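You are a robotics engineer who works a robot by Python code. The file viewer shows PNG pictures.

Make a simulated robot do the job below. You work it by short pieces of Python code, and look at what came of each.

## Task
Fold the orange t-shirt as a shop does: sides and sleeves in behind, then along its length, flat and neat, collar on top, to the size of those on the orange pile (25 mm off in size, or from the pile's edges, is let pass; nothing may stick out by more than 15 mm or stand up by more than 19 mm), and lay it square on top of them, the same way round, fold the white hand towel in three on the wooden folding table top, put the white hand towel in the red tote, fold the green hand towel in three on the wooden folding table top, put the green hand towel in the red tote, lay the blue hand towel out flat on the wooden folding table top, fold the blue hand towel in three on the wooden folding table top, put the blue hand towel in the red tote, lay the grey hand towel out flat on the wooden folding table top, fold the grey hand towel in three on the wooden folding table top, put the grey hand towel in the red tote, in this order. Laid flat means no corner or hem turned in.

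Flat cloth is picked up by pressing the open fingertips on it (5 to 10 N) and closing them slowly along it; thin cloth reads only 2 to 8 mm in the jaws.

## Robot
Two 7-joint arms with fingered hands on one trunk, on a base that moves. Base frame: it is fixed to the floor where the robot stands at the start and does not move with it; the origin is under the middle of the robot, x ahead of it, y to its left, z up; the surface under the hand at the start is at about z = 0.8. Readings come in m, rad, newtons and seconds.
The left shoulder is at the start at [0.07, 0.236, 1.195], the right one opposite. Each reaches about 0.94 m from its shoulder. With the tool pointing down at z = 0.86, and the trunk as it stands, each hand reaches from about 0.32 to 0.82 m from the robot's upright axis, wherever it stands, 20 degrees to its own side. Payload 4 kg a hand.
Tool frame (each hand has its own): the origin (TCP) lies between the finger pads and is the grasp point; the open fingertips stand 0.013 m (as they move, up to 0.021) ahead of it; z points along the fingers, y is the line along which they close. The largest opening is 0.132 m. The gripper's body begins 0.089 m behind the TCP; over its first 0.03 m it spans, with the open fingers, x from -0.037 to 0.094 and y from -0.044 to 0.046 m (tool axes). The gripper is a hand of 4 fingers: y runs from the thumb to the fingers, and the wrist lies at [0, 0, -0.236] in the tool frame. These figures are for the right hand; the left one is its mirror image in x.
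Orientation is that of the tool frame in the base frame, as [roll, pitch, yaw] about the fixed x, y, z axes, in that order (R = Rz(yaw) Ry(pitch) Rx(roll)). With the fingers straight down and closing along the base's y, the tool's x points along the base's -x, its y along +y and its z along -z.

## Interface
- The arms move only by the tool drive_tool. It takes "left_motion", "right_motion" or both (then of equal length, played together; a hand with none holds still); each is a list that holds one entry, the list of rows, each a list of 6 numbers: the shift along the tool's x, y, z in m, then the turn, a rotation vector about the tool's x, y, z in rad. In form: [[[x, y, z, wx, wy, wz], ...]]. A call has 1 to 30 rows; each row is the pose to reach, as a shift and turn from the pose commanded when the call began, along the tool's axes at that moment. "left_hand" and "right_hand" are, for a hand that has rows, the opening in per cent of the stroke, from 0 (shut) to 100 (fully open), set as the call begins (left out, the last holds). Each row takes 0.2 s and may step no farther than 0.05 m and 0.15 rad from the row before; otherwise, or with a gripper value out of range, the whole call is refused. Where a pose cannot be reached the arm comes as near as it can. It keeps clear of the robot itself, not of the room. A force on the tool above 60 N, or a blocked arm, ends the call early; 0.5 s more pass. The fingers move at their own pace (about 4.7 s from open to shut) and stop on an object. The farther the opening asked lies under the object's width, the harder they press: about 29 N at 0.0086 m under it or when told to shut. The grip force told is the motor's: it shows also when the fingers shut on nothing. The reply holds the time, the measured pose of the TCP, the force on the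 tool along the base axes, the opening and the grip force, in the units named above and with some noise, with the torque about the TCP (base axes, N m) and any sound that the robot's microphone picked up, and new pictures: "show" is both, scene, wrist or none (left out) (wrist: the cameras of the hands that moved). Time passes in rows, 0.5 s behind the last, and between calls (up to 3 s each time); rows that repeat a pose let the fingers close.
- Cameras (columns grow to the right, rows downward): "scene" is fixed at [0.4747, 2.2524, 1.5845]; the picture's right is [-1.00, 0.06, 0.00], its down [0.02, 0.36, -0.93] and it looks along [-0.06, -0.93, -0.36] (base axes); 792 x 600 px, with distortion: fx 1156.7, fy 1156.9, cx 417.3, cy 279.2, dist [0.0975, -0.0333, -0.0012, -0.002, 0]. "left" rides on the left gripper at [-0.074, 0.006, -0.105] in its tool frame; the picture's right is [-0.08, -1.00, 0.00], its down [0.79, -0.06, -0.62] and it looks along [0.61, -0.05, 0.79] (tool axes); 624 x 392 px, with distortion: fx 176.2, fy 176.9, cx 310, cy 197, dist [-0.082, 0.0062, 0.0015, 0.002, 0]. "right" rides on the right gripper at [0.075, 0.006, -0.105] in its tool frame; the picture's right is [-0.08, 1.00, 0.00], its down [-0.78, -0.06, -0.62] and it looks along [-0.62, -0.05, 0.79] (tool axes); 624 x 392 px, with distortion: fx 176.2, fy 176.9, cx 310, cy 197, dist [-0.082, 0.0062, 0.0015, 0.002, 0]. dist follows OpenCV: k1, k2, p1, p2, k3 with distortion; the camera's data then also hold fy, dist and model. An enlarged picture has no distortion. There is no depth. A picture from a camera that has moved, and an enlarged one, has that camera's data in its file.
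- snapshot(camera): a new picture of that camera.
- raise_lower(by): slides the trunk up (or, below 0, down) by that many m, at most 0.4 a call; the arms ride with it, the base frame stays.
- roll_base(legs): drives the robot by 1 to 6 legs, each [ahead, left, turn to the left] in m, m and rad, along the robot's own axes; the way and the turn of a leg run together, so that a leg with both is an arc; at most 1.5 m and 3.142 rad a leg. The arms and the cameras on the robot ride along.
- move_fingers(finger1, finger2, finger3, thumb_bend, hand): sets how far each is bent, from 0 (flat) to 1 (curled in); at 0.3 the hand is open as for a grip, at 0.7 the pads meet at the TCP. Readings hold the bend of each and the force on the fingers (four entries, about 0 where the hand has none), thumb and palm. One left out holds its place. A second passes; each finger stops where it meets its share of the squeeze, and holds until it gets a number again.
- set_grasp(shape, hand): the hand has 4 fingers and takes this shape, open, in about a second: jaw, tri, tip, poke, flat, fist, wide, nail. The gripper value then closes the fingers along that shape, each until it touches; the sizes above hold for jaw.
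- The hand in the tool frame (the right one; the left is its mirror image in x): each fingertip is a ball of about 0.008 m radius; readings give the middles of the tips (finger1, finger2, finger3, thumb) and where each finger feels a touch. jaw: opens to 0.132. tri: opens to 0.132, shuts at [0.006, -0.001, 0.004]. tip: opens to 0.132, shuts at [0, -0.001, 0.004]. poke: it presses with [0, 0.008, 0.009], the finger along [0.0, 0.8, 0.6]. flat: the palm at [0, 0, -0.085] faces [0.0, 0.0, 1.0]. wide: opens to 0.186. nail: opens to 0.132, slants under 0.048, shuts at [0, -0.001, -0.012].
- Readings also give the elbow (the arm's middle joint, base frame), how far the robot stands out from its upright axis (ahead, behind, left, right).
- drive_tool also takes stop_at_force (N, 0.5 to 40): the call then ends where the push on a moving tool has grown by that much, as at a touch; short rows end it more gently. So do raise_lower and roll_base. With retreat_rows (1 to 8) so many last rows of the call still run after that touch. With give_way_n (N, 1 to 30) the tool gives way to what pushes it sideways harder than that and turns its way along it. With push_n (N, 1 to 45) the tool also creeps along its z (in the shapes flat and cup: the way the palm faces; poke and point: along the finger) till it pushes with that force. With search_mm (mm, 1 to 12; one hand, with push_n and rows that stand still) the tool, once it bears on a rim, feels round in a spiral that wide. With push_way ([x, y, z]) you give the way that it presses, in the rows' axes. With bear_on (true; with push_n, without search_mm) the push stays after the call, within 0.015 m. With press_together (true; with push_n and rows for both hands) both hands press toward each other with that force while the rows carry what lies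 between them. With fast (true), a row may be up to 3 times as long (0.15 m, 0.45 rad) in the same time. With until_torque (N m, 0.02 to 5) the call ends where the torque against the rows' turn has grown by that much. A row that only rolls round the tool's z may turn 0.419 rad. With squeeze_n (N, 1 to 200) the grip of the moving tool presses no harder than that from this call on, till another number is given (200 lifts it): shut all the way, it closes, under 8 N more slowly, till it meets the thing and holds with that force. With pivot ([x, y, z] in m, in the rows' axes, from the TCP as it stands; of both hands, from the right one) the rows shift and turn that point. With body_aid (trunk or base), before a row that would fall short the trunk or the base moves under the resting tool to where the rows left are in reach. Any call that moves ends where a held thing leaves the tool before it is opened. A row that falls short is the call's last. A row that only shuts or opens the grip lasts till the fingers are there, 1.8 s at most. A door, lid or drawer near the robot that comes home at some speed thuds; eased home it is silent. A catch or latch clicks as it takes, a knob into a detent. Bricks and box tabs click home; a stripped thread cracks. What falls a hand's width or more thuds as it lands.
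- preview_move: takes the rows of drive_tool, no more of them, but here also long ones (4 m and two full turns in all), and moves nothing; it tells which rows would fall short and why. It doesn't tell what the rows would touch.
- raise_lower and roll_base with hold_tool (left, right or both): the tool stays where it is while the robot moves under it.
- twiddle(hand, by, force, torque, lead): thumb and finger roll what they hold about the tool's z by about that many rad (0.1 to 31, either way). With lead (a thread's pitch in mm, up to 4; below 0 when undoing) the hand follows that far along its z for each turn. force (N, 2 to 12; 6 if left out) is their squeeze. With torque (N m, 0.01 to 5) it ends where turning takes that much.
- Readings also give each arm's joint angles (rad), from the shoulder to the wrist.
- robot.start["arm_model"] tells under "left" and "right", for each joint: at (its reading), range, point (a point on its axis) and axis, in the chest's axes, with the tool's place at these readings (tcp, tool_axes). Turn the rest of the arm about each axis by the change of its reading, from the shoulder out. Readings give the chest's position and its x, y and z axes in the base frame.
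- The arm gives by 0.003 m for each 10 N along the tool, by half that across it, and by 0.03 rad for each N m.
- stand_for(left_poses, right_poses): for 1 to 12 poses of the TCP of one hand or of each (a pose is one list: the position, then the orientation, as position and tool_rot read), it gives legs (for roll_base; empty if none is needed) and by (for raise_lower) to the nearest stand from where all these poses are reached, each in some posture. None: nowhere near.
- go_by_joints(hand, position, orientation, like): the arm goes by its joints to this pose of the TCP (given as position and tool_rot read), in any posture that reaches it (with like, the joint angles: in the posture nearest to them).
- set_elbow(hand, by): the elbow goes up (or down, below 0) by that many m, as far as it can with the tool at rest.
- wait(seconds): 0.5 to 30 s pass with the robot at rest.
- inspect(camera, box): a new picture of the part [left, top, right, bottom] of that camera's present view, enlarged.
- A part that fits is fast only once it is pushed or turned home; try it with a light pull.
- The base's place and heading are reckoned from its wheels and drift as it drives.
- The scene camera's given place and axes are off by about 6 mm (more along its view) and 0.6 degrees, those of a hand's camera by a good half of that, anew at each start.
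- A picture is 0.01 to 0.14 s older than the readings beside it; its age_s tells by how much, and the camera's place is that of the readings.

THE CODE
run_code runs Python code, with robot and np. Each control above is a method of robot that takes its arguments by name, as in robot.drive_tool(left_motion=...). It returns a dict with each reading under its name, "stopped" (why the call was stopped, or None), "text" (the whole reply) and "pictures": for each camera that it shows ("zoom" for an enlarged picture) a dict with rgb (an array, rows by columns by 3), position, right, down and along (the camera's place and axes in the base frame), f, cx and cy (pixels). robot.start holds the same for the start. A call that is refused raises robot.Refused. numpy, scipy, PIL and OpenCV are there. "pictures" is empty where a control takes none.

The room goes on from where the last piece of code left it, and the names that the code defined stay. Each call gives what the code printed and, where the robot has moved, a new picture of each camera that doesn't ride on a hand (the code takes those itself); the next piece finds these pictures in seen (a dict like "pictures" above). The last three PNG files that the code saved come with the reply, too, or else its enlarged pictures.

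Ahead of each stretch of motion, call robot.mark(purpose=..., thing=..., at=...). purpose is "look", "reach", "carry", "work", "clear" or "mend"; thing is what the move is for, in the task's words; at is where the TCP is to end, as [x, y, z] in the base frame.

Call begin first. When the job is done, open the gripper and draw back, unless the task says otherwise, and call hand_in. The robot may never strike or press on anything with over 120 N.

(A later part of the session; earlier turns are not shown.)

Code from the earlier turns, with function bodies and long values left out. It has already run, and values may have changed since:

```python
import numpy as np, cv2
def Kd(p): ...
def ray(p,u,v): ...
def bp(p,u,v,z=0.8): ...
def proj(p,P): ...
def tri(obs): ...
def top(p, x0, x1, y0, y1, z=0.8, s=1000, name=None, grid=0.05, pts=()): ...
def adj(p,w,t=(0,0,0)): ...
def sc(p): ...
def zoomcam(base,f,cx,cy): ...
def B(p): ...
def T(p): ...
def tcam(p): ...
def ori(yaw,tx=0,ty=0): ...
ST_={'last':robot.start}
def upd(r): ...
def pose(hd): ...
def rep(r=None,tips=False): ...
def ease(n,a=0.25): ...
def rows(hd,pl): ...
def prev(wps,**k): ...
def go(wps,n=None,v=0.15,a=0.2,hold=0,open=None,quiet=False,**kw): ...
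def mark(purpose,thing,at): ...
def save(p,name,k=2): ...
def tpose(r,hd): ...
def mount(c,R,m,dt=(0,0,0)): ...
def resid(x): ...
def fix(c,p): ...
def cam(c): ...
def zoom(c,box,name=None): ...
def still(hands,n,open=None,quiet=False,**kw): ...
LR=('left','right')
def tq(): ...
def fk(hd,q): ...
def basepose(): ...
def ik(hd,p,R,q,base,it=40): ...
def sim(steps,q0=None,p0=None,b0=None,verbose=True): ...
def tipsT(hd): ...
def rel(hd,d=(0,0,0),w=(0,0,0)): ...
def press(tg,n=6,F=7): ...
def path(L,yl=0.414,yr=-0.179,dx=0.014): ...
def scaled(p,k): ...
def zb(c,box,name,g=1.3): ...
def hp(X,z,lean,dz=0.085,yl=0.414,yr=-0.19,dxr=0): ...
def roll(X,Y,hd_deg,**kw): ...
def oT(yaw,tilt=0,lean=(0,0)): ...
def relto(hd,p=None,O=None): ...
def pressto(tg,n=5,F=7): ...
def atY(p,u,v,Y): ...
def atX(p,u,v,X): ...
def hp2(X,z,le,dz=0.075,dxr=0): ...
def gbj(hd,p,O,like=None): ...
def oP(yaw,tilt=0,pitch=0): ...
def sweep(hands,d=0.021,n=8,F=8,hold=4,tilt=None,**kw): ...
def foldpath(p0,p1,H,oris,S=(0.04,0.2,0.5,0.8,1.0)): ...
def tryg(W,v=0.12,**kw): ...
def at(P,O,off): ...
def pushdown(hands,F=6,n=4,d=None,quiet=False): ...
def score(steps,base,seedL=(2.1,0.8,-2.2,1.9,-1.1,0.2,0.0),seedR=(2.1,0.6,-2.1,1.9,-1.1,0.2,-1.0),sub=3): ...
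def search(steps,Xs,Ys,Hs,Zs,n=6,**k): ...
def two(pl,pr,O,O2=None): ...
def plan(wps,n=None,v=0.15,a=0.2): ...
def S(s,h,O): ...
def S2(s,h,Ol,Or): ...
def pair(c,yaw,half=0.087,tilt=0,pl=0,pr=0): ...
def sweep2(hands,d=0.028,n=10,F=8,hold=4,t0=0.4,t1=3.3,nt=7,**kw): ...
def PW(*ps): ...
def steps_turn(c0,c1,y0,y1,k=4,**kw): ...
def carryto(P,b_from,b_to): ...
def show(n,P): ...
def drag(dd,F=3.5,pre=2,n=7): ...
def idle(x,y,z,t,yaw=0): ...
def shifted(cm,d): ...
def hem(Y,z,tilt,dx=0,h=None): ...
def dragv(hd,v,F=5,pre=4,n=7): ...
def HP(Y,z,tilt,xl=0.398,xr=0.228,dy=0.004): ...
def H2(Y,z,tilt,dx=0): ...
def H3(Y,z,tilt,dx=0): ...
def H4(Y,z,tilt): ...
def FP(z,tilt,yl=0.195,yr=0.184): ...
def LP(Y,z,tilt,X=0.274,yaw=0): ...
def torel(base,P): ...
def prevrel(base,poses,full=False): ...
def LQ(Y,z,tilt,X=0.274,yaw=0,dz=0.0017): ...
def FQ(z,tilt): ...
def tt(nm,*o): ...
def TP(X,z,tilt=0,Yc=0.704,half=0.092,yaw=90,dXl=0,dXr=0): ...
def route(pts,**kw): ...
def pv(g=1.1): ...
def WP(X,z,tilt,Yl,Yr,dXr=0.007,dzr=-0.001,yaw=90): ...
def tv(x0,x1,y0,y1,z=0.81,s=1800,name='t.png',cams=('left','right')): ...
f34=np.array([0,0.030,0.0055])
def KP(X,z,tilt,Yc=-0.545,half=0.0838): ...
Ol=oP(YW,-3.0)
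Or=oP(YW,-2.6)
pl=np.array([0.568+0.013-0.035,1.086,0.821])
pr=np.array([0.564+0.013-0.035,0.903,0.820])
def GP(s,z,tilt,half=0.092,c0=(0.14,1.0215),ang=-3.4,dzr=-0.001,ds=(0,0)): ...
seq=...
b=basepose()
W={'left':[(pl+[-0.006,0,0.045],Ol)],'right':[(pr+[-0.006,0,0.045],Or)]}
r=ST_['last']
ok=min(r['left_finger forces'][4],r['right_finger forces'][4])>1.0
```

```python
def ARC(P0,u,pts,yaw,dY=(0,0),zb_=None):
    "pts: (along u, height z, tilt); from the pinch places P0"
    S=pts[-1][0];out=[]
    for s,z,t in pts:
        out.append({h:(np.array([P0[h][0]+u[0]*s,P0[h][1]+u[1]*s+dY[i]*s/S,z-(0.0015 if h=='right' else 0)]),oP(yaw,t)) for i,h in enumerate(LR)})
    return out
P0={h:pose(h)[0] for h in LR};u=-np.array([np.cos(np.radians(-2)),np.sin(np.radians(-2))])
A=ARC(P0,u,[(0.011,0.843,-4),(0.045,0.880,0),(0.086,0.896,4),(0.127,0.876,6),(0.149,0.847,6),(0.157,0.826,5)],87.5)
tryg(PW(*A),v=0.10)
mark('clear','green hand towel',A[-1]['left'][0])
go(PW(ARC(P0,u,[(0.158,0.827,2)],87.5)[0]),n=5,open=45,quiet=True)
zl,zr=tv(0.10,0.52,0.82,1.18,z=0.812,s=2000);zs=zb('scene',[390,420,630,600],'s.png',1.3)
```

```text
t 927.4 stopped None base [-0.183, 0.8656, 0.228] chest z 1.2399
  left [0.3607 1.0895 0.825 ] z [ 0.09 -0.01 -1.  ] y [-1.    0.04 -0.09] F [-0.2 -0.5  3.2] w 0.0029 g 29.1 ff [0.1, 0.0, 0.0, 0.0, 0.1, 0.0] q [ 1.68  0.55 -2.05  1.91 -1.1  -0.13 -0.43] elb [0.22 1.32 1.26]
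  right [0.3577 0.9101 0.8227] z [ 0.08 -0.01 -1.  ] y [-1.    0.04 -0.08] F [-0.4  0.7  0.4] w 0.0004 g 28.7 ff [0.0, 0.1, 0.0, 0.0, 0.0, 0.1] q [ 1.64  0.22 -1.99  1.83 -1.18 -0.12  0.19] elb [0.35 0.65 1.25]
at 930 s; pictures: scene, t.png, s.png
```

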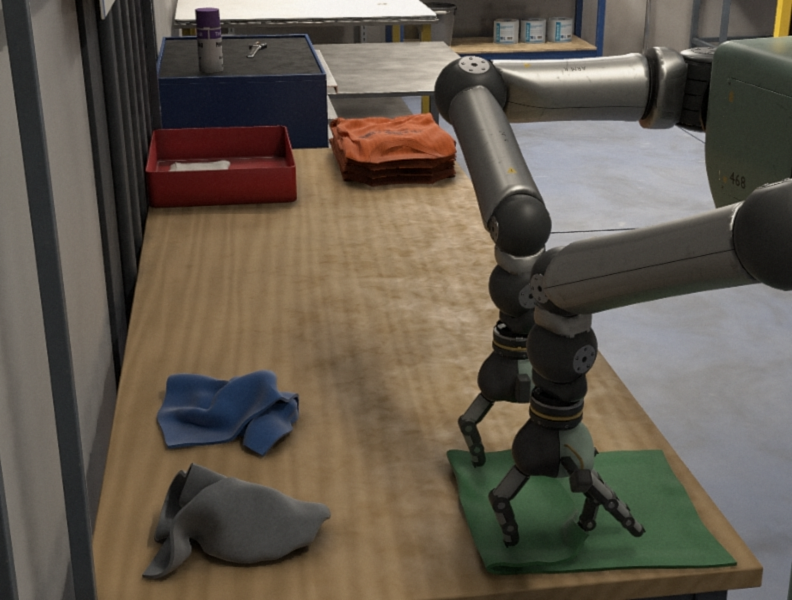

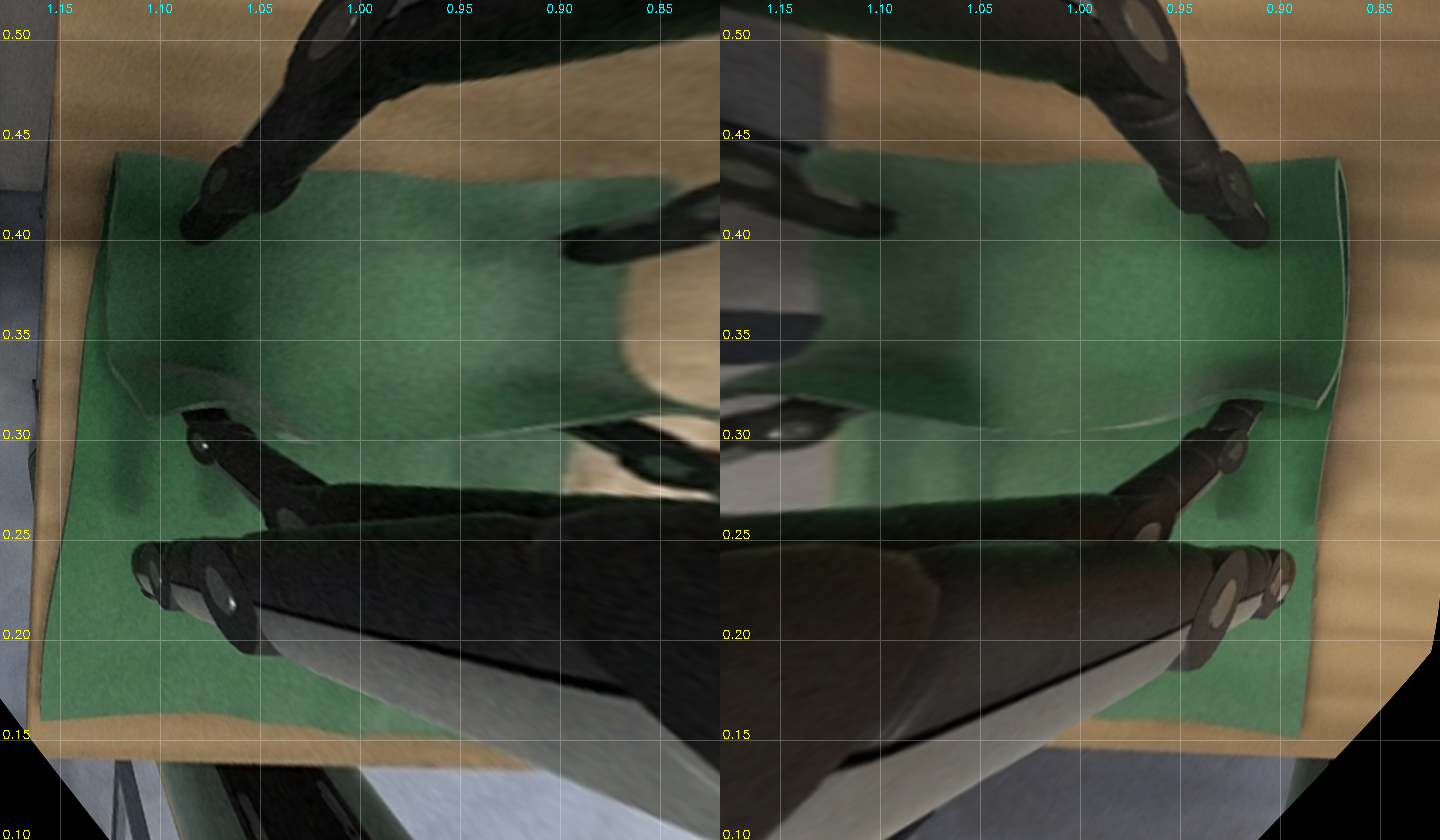

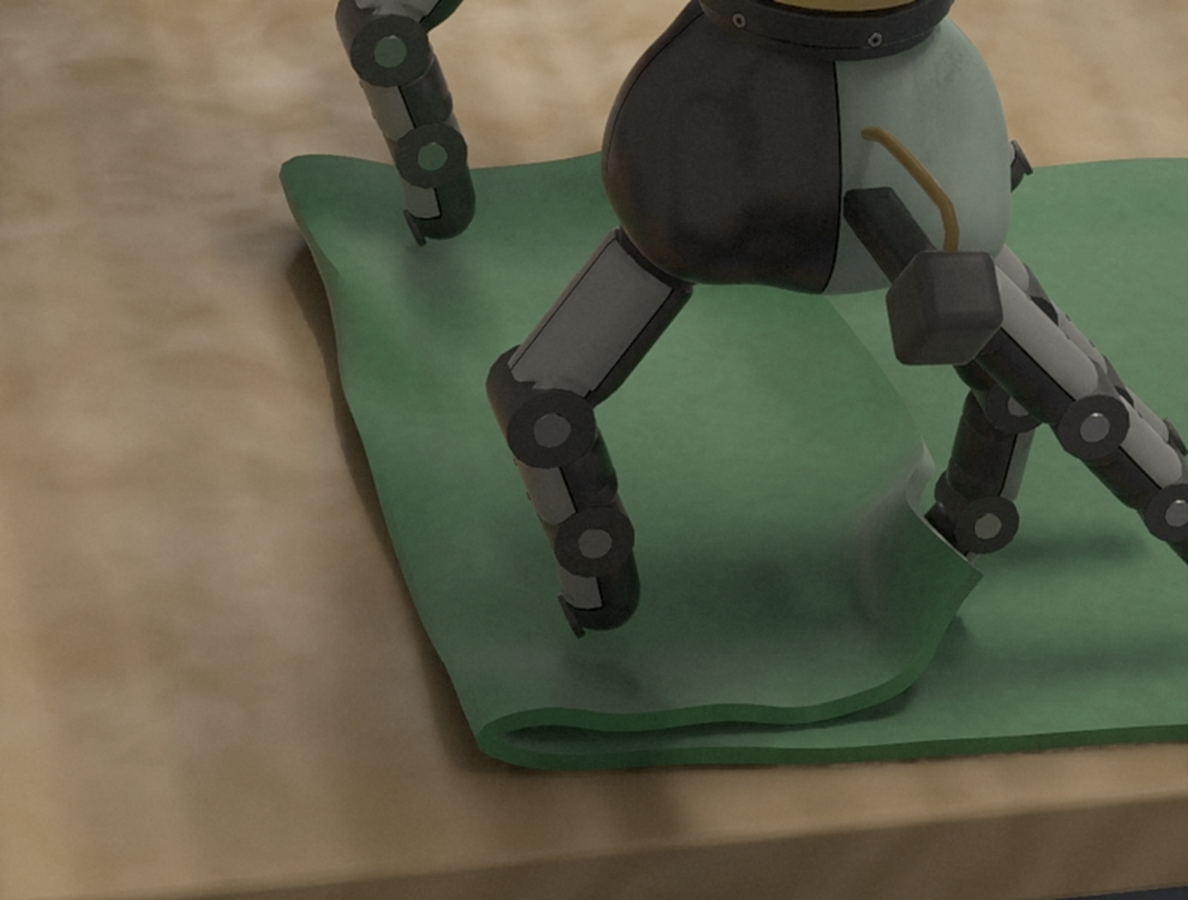

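```python
mark('reach','green hand towel',(0.175,1.025,0.82))
def XY(xl,yl,xr,yr,z,t,yaw): return {'left':(np.array([xl,yl,z]),oP(yaw,t)),'right':(np.array([xr,yr,z-0.0015]),oP(yaw,t))}
tryg(PW(XY(0.325,1.092,0.323,0.912,0.832,-5,87),XY(0.265,1.098,0.263,0.917,0.836,-7,86),XY(0.225,1.108,0.218,0.924,0.855,-3,86),XY(0.185,1.116,0.175,0.931,0.875,0,86)),v=0.11,open=40)
zl,zr=tv(0.08,0.48,0.82,1.20,z=0.806,s=1900);zs=zb('scene',[430,400,760,600],'s.png',1.3)
```

```text
t 932.5 stopped None base [-0.183, 0.8656, 0.228] chest z 1.2392
  left [0.1848 1.1163 0.8746] z [ 0. -0. -1.] y [-1.    0.07 -0.  ] F [-0.2  0.1  1.1] w 0.0524 g 0.1 ff [0.0, 0.1, 0.1, 0.1, 0.0, 0.1] q [ 1.79  0.78 -2.05  2.5  -1.25 -0.17 -0.12] elb [0.16 1.38 1.28]
  right [0.176  0.9303 0.8739] z [-0.01  0.   -1.  ] y [-1.    0.07  0.01] F [-0.1  0.6  0.3] w 0.0528 g 0.0 ff [0.0, 0.1, 0.1, 0.1, 0.0, 0.0] q [ 1.74  0.03 -1.89  2.25 -1.22 -0.06  0.82] elb [0.34 0.72 1.29]
at 932 s; pictures: scene, t.png, s.png
```

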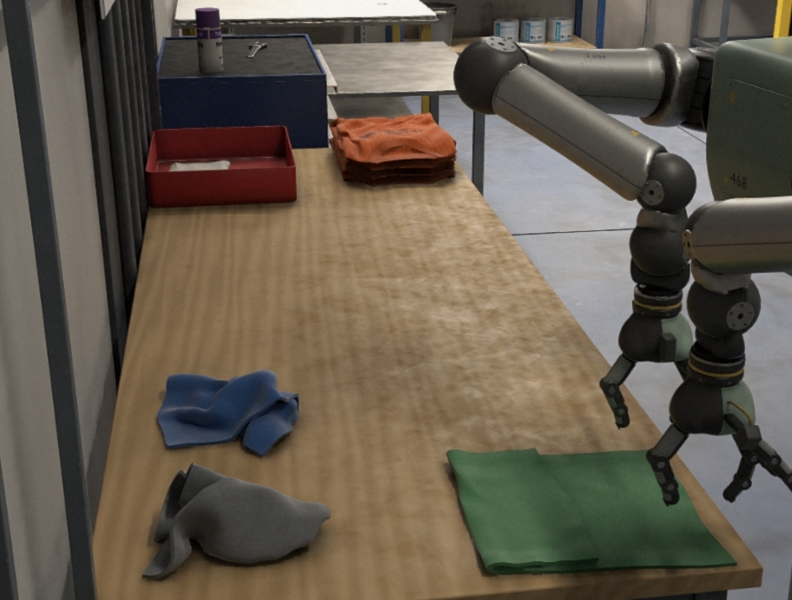

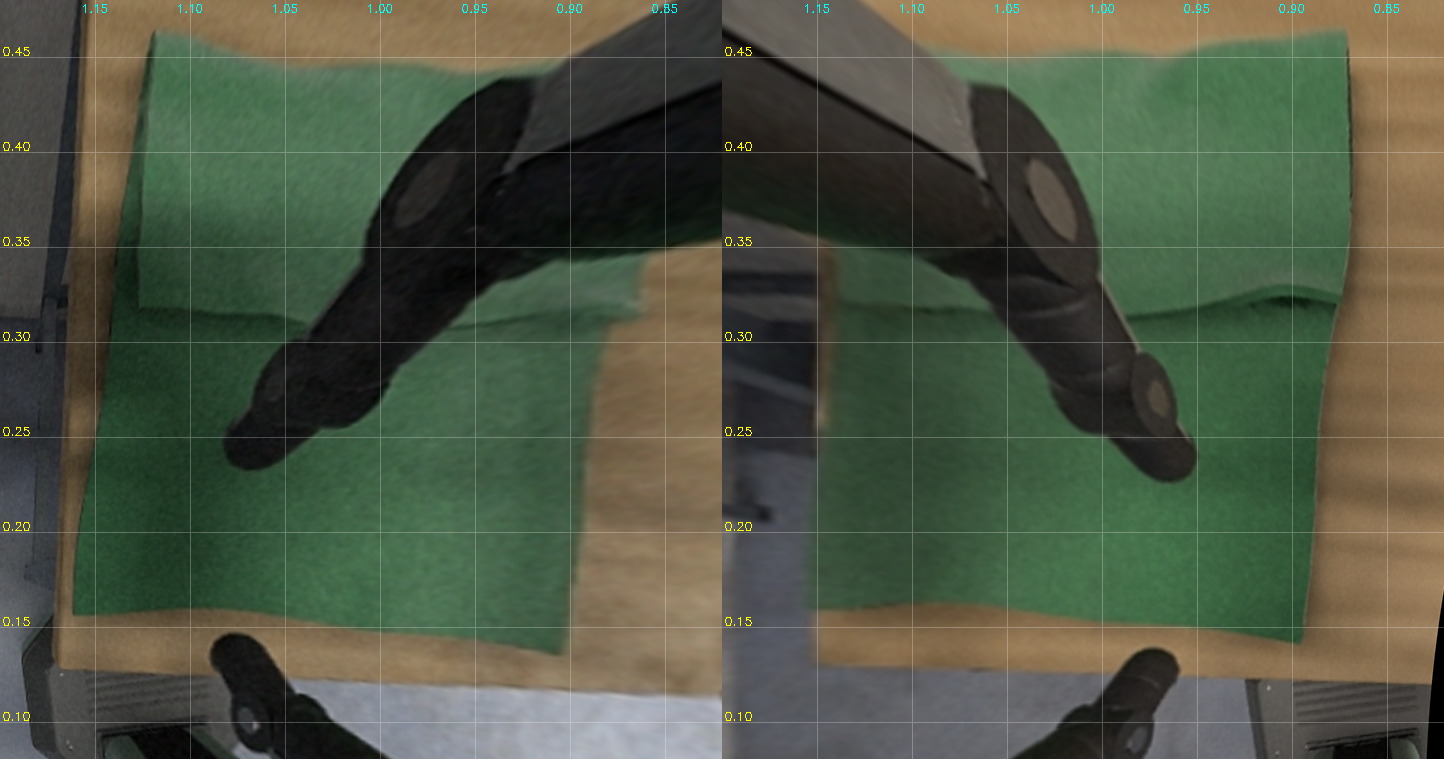

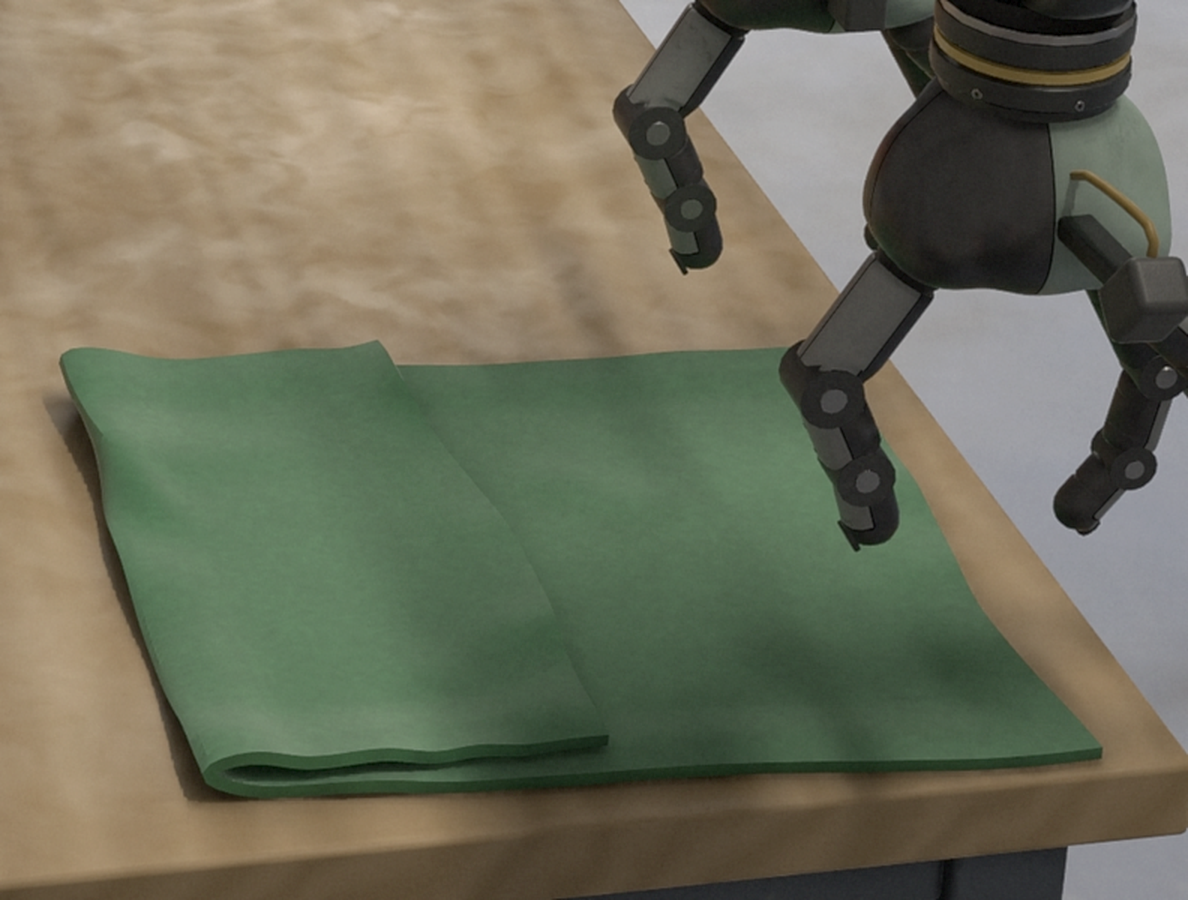

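```python
Ol=oP(85.5,2.0);Or=oP(85.5,1.2)
pl=np.array([0.158-0.013+0.0345,1.115,0.821]);pr=np.array([0.146-0.013+0.0345,0.933,0.819])
tryg({'left':[(pl+[0,0,0.02],Ol),(pl,Ol)],'right':[(pr+[0,0,0.02],Or),(pr,Or)]},v=0.10,quiet=True)
pressto({'left':(None,Ol),'right':(None,Or)},4,7)
r=ST_['last'];f={h:r[h+'_finger forces'][1] for h in LR};print(f)
zl,zr=pv()
```

```text
t 934.7 stopped None base [-0.183, 0.8656, 0.228] chest z 1.2407
  left [0.1791 1.1156 0.8174] z [ 0.04  0.   -1.  ] y [-1.    0.08 -0.04] F [-0.2 -0.1  1.8] w 0.0526 g 0.2 ff [0.0, 0.3, 0.0, 0.0, 0.0, 0.0] q [ 1.63  0.75 -2.14  2.43 -1.17 -0.4  -0.19] elb [0.18 1.37 1.24]
  right [0.1676 0.934  0.8132] z [ 0.02  0.   -1.  ] y [-1.    0.08 -0.02] F [-1.2 -1.   8.4] w 0.0535 g 0.1 ff [0.0, 4.3, 0.0, 0.1, 0.1, 0.1] q [ 1.61 -0.04 -2.02  2.17 -1.18 -0.24  0.8 ] elb [0.34 0.75 1.24]
   left tool torque [ 0.04 -0.02 -0.02] tool F [ 0.1  0.1 -1.8]
   right tool torque [0.18 0.07 0.01] tool F [ 1.1  0.9 -8.4]
{'left': 0.3, 'right': 4.3}
at 935 s; pictures: scene, lr.png
```

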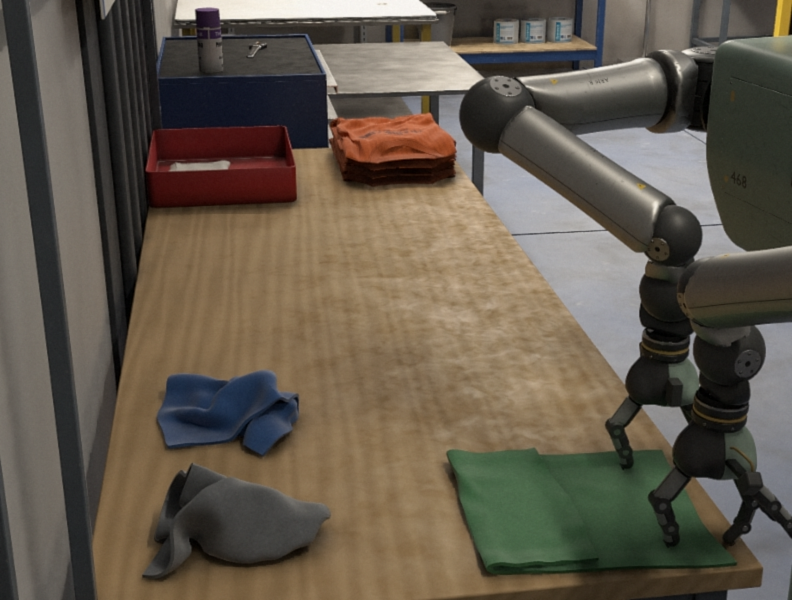

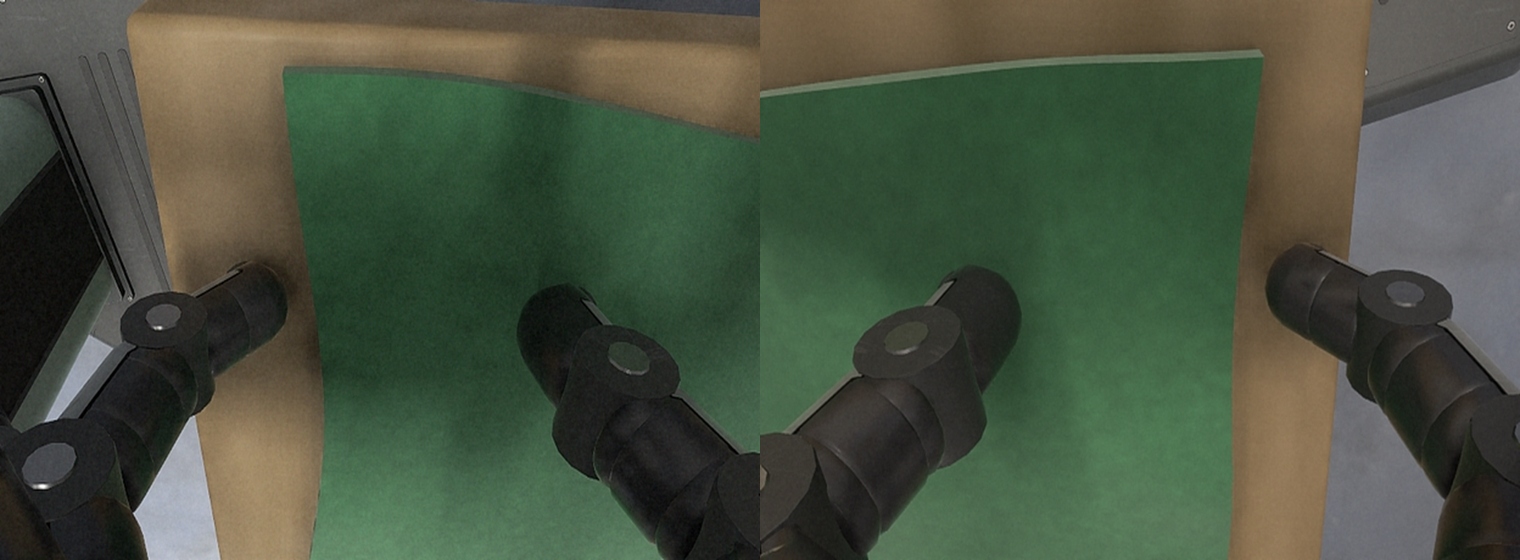

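```python
mark('work','green hand towel',(0.385,1.0,0.832))
sweep2(LR,d=0.027,n=10,F=6.5,hold=4,t0={'left':0.3,'right':0.2},t1={'left':2.6,'right':2.2})
zl,zr=pv()
```

```text
t 938.0 stopped None base [-0.183, 0.8656, 0.228] chest z 1.2405
  left [0.2064 1.1129 0.8174] z [ 0.08 -0.01 -1.  ] y [-0.99  0.08 -0.08] F [ 0.2 -0.   2.7] w 0.0035 g 29.1 ff [0.0, 0.0, 0.1, 0.1, 0.0, 0.1] q [ 1.63  0.75 -2.12  2.39 -1.15 -0.41 -0.24] elb [0.18 1.37 1.24]
    tips [[-0.0227, 0.0943, -0.0049], [0.0, 0.0109, 0.0038], [0.0232, 0.0937, -0.0042], [0.0001, -0.009, 0.0026]] [0.1, 0.69, 0.09, 0.71]
  right [0.1928 0.9321 0.8146] z [ 0.06 -0.   -1.  ] y [-1.    0.08 -0.06] F [-2.6  1.2  8. ] w 0.0009 g 5.5 ff [0.1, 5.6, 0.0, 0.0, 0.0, 0.0] q [ 1.63 -0.02 -2.03  2.14 -1.19 -0.23  0.76] elb [0.34 0.74 1.25]
    tips [[0.0233, 0.1024, -0.012], [0.0001, 0.0115, 0.0059], [-0.0235, 0.1027, -0.0124], [-0.0005, -0.0116, 0.0036]] [0.01, 0.68, 0.01, 0.69]
at 938 s; pictures: scene, lr.png
```

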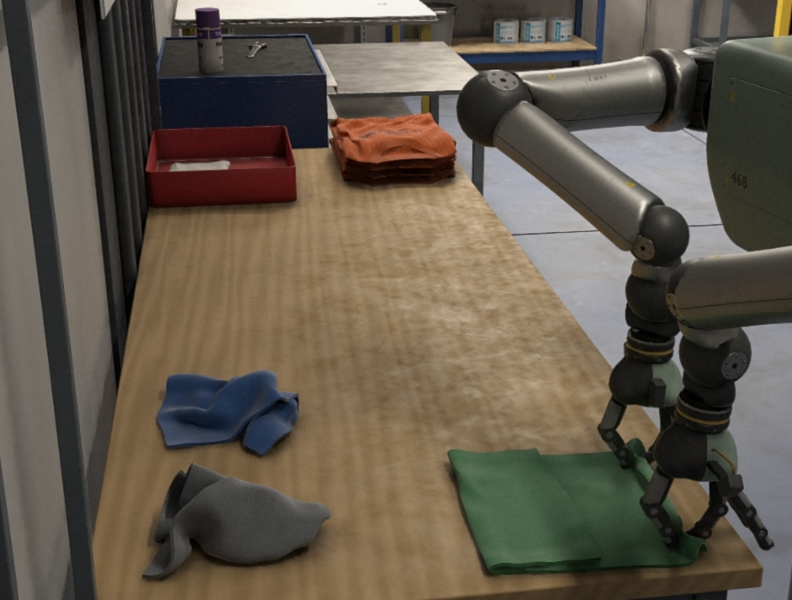

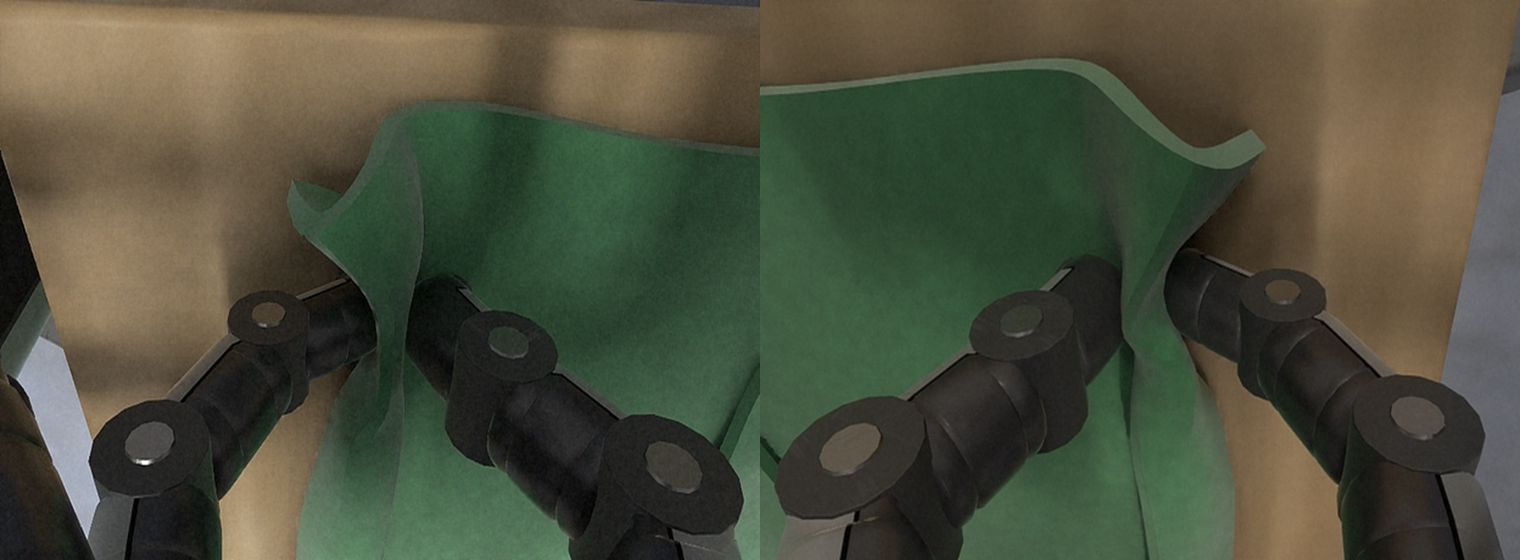

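```python
P0={h:pose(h)[0] for h in LR};u=np.array([np.cos(np.radians(-6.8)),np.sin(np.radians(-6.8))])
A=ARC(P0,u,[(0.001,0.823,4),(0.013,0.850,2),(0.054,0.893,-4),(0.100,0.912,-12),(0.147,0.890,-20),(0.174,0.857,-22),(0.186,0.832,-20)],85.5,dY=(-0.002,0.002))
tryg(PW(*A),v=0.10,a=0.3)
zl,zr=pv();zs=zb('scene',[420,420,660,600],'s.png',1.3)
```

```text
t 942.0 stopped None base [-0.183, 0.8656, 0.228] chest z 1.2389
  left [0.3915 1.089  0.8323] z [-0.34  0.03 -0.94] y [-0.94  0.07  0.34] F [-0.7  0.2  1.4] w 0.0033 g 29.1 ff [0.0, 0.0, 0.0, 0.0, 0.0, 0.1] q [ 1.72  0.19 -2.24  1.3  -1.23  0.56 -0.73] elb [0.27 1.21 1.27]
  right [0.3786 0.9103 0.8291] z [-0.34  0.02 -0.94] y [-0.94  0.07  0.34] F [-0.6  1.3  0.5] w 0.0013 g 29.2 ff [0.0, 0.0, 0.1, 0.1, 0.0, 0.0] q [ 1.66  0.17 -2.08  1.4  -1.13  0.5  -0.11] elb [0.35 0.67 1.25]
at 942 s; pictures: scene, lr.png, s.png
```

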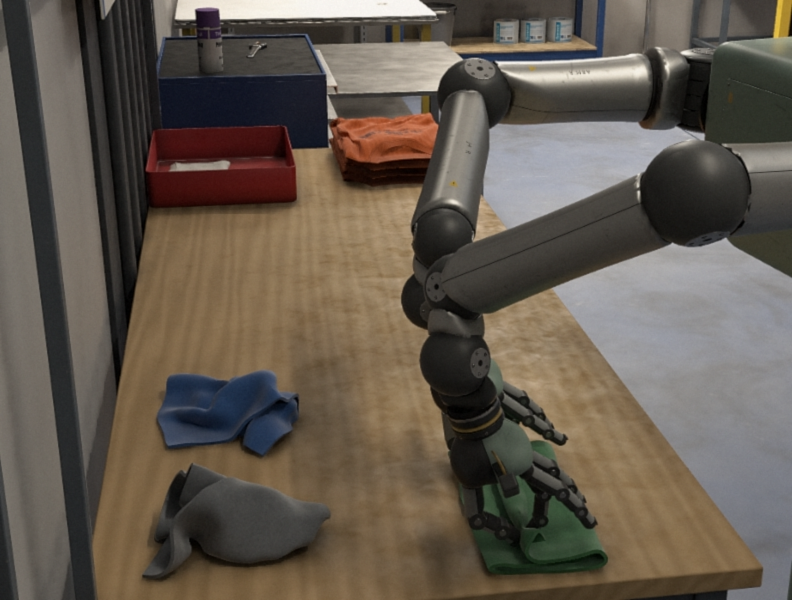

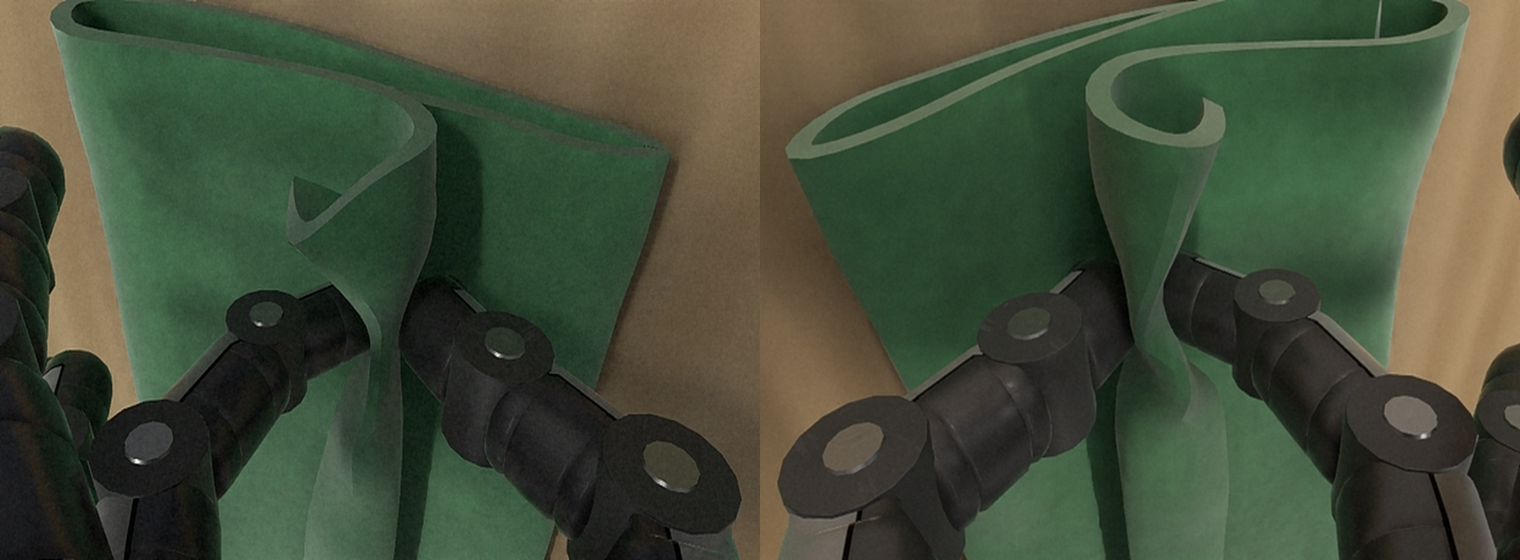

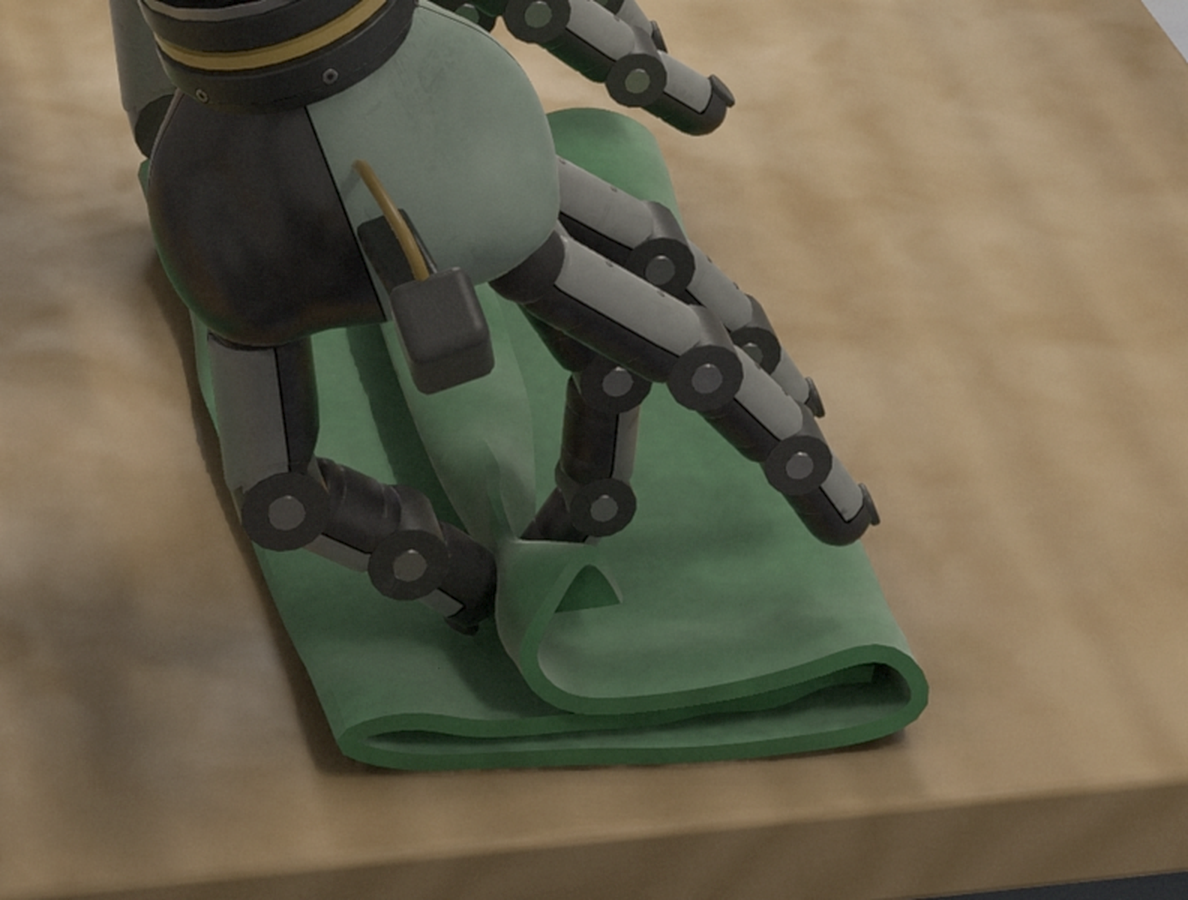

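```python
mark('clear','green hand towel',(0.33,1.0,0.90))
go(PW(ARC(P0,u,[(0.187,0.834,-6)],85.5,dY=(-0.002,0.002))[0]),n=4,open=45,quiet=True)
A=ARC(P0,u,[(0.212,0.835,3),(0.262,0.840,5),(0.268,0.875,2)],86,dY=(0,0.006))
A.append(XY(0.335,1.085,0.325,0.919,0.90,4,87))
tryg(PW(*A),v=0.12)
zl,zr=tv(0.22,0.50,0.82,1.18,z=0.818,s=2000);zs=zb('scene',[420,420,660,600],'s.png',1.3)
```

```text
t 946.6 stopped None base [-0.183, 0.8656, 0.228] chest z 1.2398
  left [0.335  1.0854 0.9008] z [ 0.07  0.   -1.  ] y [-1.    0.05 -0.07] F [-0.3 -0.4  1. ] w 0.0598 g 0.1 ff [0.1, 0.1, 0.0, 0.0, 0.0, 0.0] q [ 1.9   0.56 -2.07  2.08 -1.14  0.02 -0.29] elb [0.21 1.32 1.32]
  right [0.3239 0.9195 0.8979] z [ 0.08 -0.01 -1.  ] y [-1.    0.05 -0.08] F [-0.6  0.4 -0.3] w 0.0603 g 0.1 ff [0.0, 0.0, 0.0, 0.0, 0.0, 0.1] q [ 1.84  0.19 -1.96  2.   -1.19  0.03  0.39] elb [0.34 0.66 1.32]
at 947 s; pictures: scene, t.png, s.png
```

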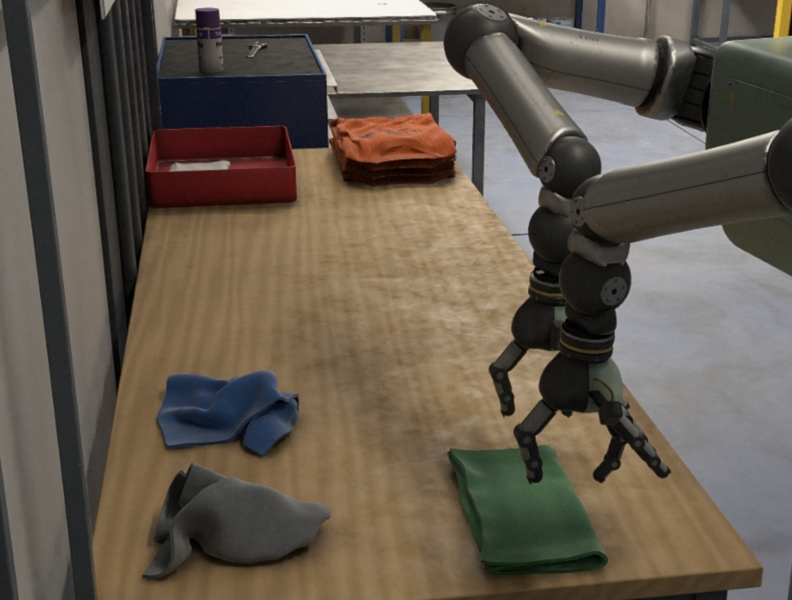

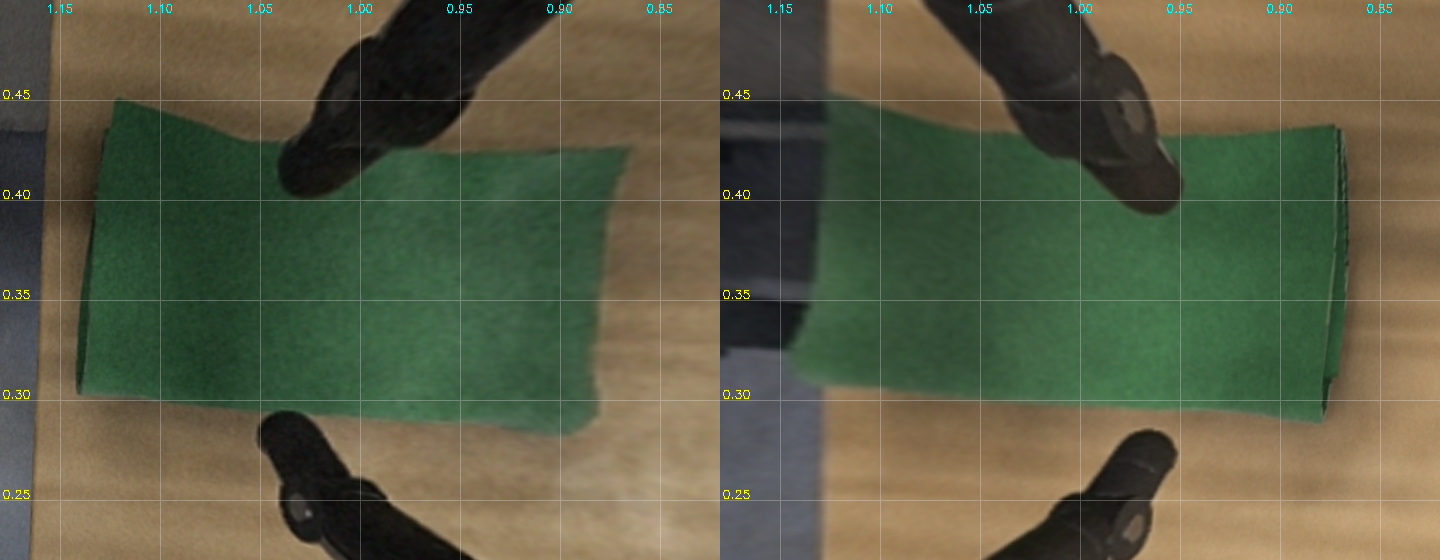

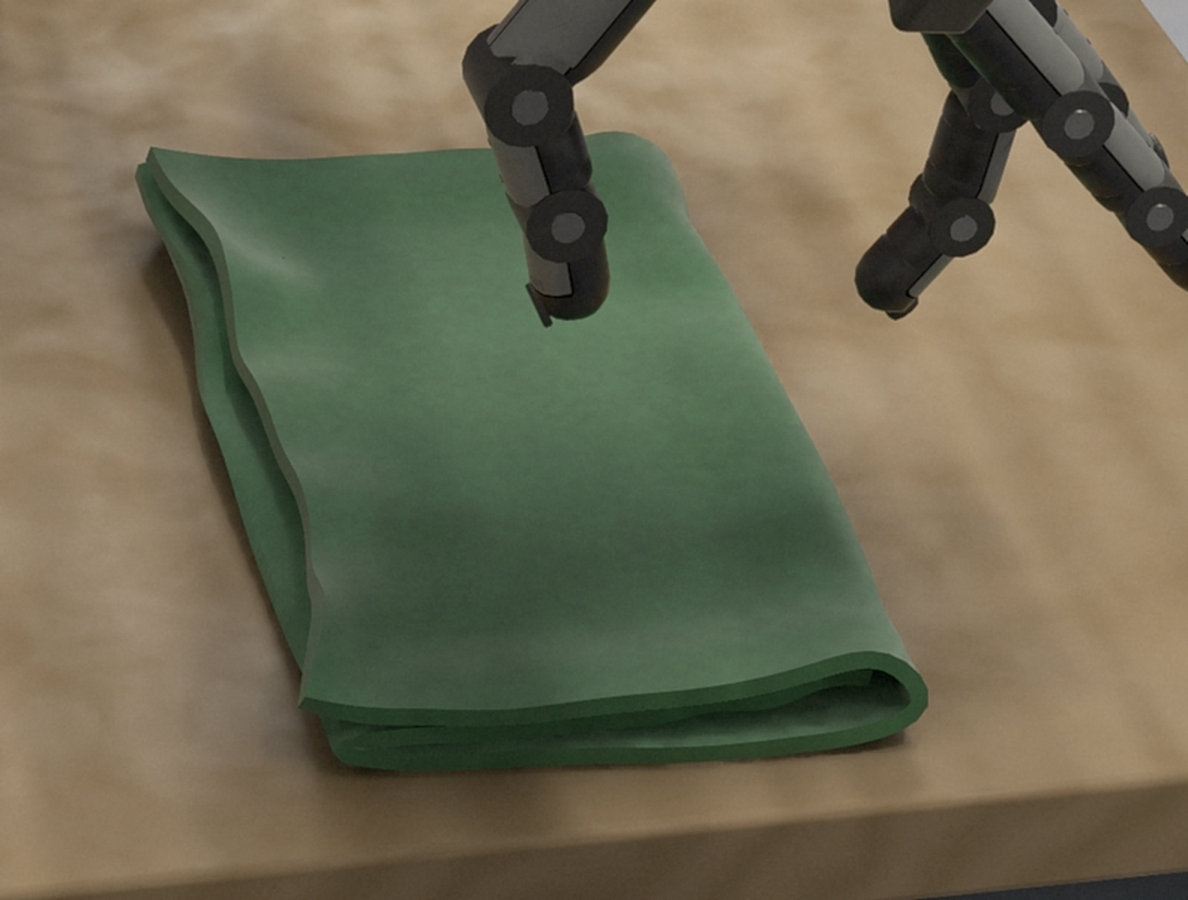

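```python
O=oP(87,8)
Pl=at((0.2995-0.014,1.090,0.8135),O,f34);Pr=at((0.2945-0.014,0.927,0.8115),O,f34)
mark('reach','green hand towel',Pl[0])
tryg({'left':[(Pl[0]+[-0.002,0,0.035],O),Pl],'right':[(Pr[0]+[-0.002,0,0.035],O),Pr]},v=0.09,open=37,quiet=True)
pressto({'left':(None,O),'right':(None,O)},4,7)
r=ST_['last'];f={h:r[h+'_finger forces'][1] for h in LR};print(f)
if min(f.values())>0.25:
    sweep2(LR,d=0.020,n=8,F=6,hold=4,t0=0,t1=0.3,squeeze_n=14)
zl,zr=pv();zs=zb('scene',[440,420,680,600],'s.png',1.3)
```

```text
t 949.4 stopped None base [-0.183, 0.8656, 0.228] chest z 1.2409
  left [0.3141 1.0877 0.8199] z [ 0.14 -0.01 -0.99] y [-0.99  0.05 -0.14] F [-0.9  0.5  3.6] w 0.0484 g 0.0 ff [0.1, 1.4, 0.1, 0.0, 0.0, 0.1] q [ 1.73  0.57 -2.17  2.11 -1.02 -0.27 -0.3 ] elb [0.21 1.33 1.27]
  right [0.31   0.9251 0.8167] z [ 0.14 -0.01 -0.99] y [-0.99  0.05 -0.14] F [-1.9 -0.2  7.3] w 0.0499 g 0.0 ff [0.1, 5.6, 0.0, 0.0, 0.0, 0.0] q [ 1.68  0.11 -2.07  1.95 -1.13 -0.2   0.43] elb [0.34 0.69 1.27]
   left tool torque [ 0.02 -0.   -0.02] tool F [-0.4  0.4 -3.7]
   right tool torque [-0.02 -0.01  0.03] tool F [ 0.3  0.9 -7.5]
{'left': 1.4, 'right': 5.6}
t 952.3 stopped None base [-0.1829, 0.8656, 0.228] chest z 1.2408
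  left [0.3347 1.086  0.8207] z [ 0.14 -0.01 -0.99] y [-0.99  0.05 -0.14] F [ 0.  -0.7  7.4] w 0.0103 g 14.0 ff [1.0, 0.0, 1.5, 0.1, 0.0, 0.1] q [ 1.73  0.55 -2.15  2.04 -1.02 -0.23 -0.34] elb [0.22 1.32 1.27]
    tips [[-0.0232, 0.0865, -0.0011], [0.0003, 0.0128, 0.0062], [0.0231, 0.0838, 0.0009], [-0.001, -0.0133, 0.0027]] [0.17, 0.67, 0.2, 0.67]
  right [0.3309 0.9242 0.8173] z [ 0.15 -0.01 -0.99] y [-0.99  0.06 -0.15] F [1.3 0.6 6.4] w 0.0095 g 13.8 ff [0.1, 0.0, 0.0, 0.0, 0.0, 0.1] q [ 1.69  0.12 -2.08  1.91 -1.12 -0.18  0.37] elb [0.35 0.69 1.27]
    tips [[0.0227, 0.0913, -0.0028], [-0.0001, 0.011, 0.0052], [-0.0224, 0.0922, -0.0027], [-0.0002, -0.0139, 0.0029]] [0.12, 0.69, 0.12, 0.67]
at 956 s; pictures: scene, lr.png, s.png
```

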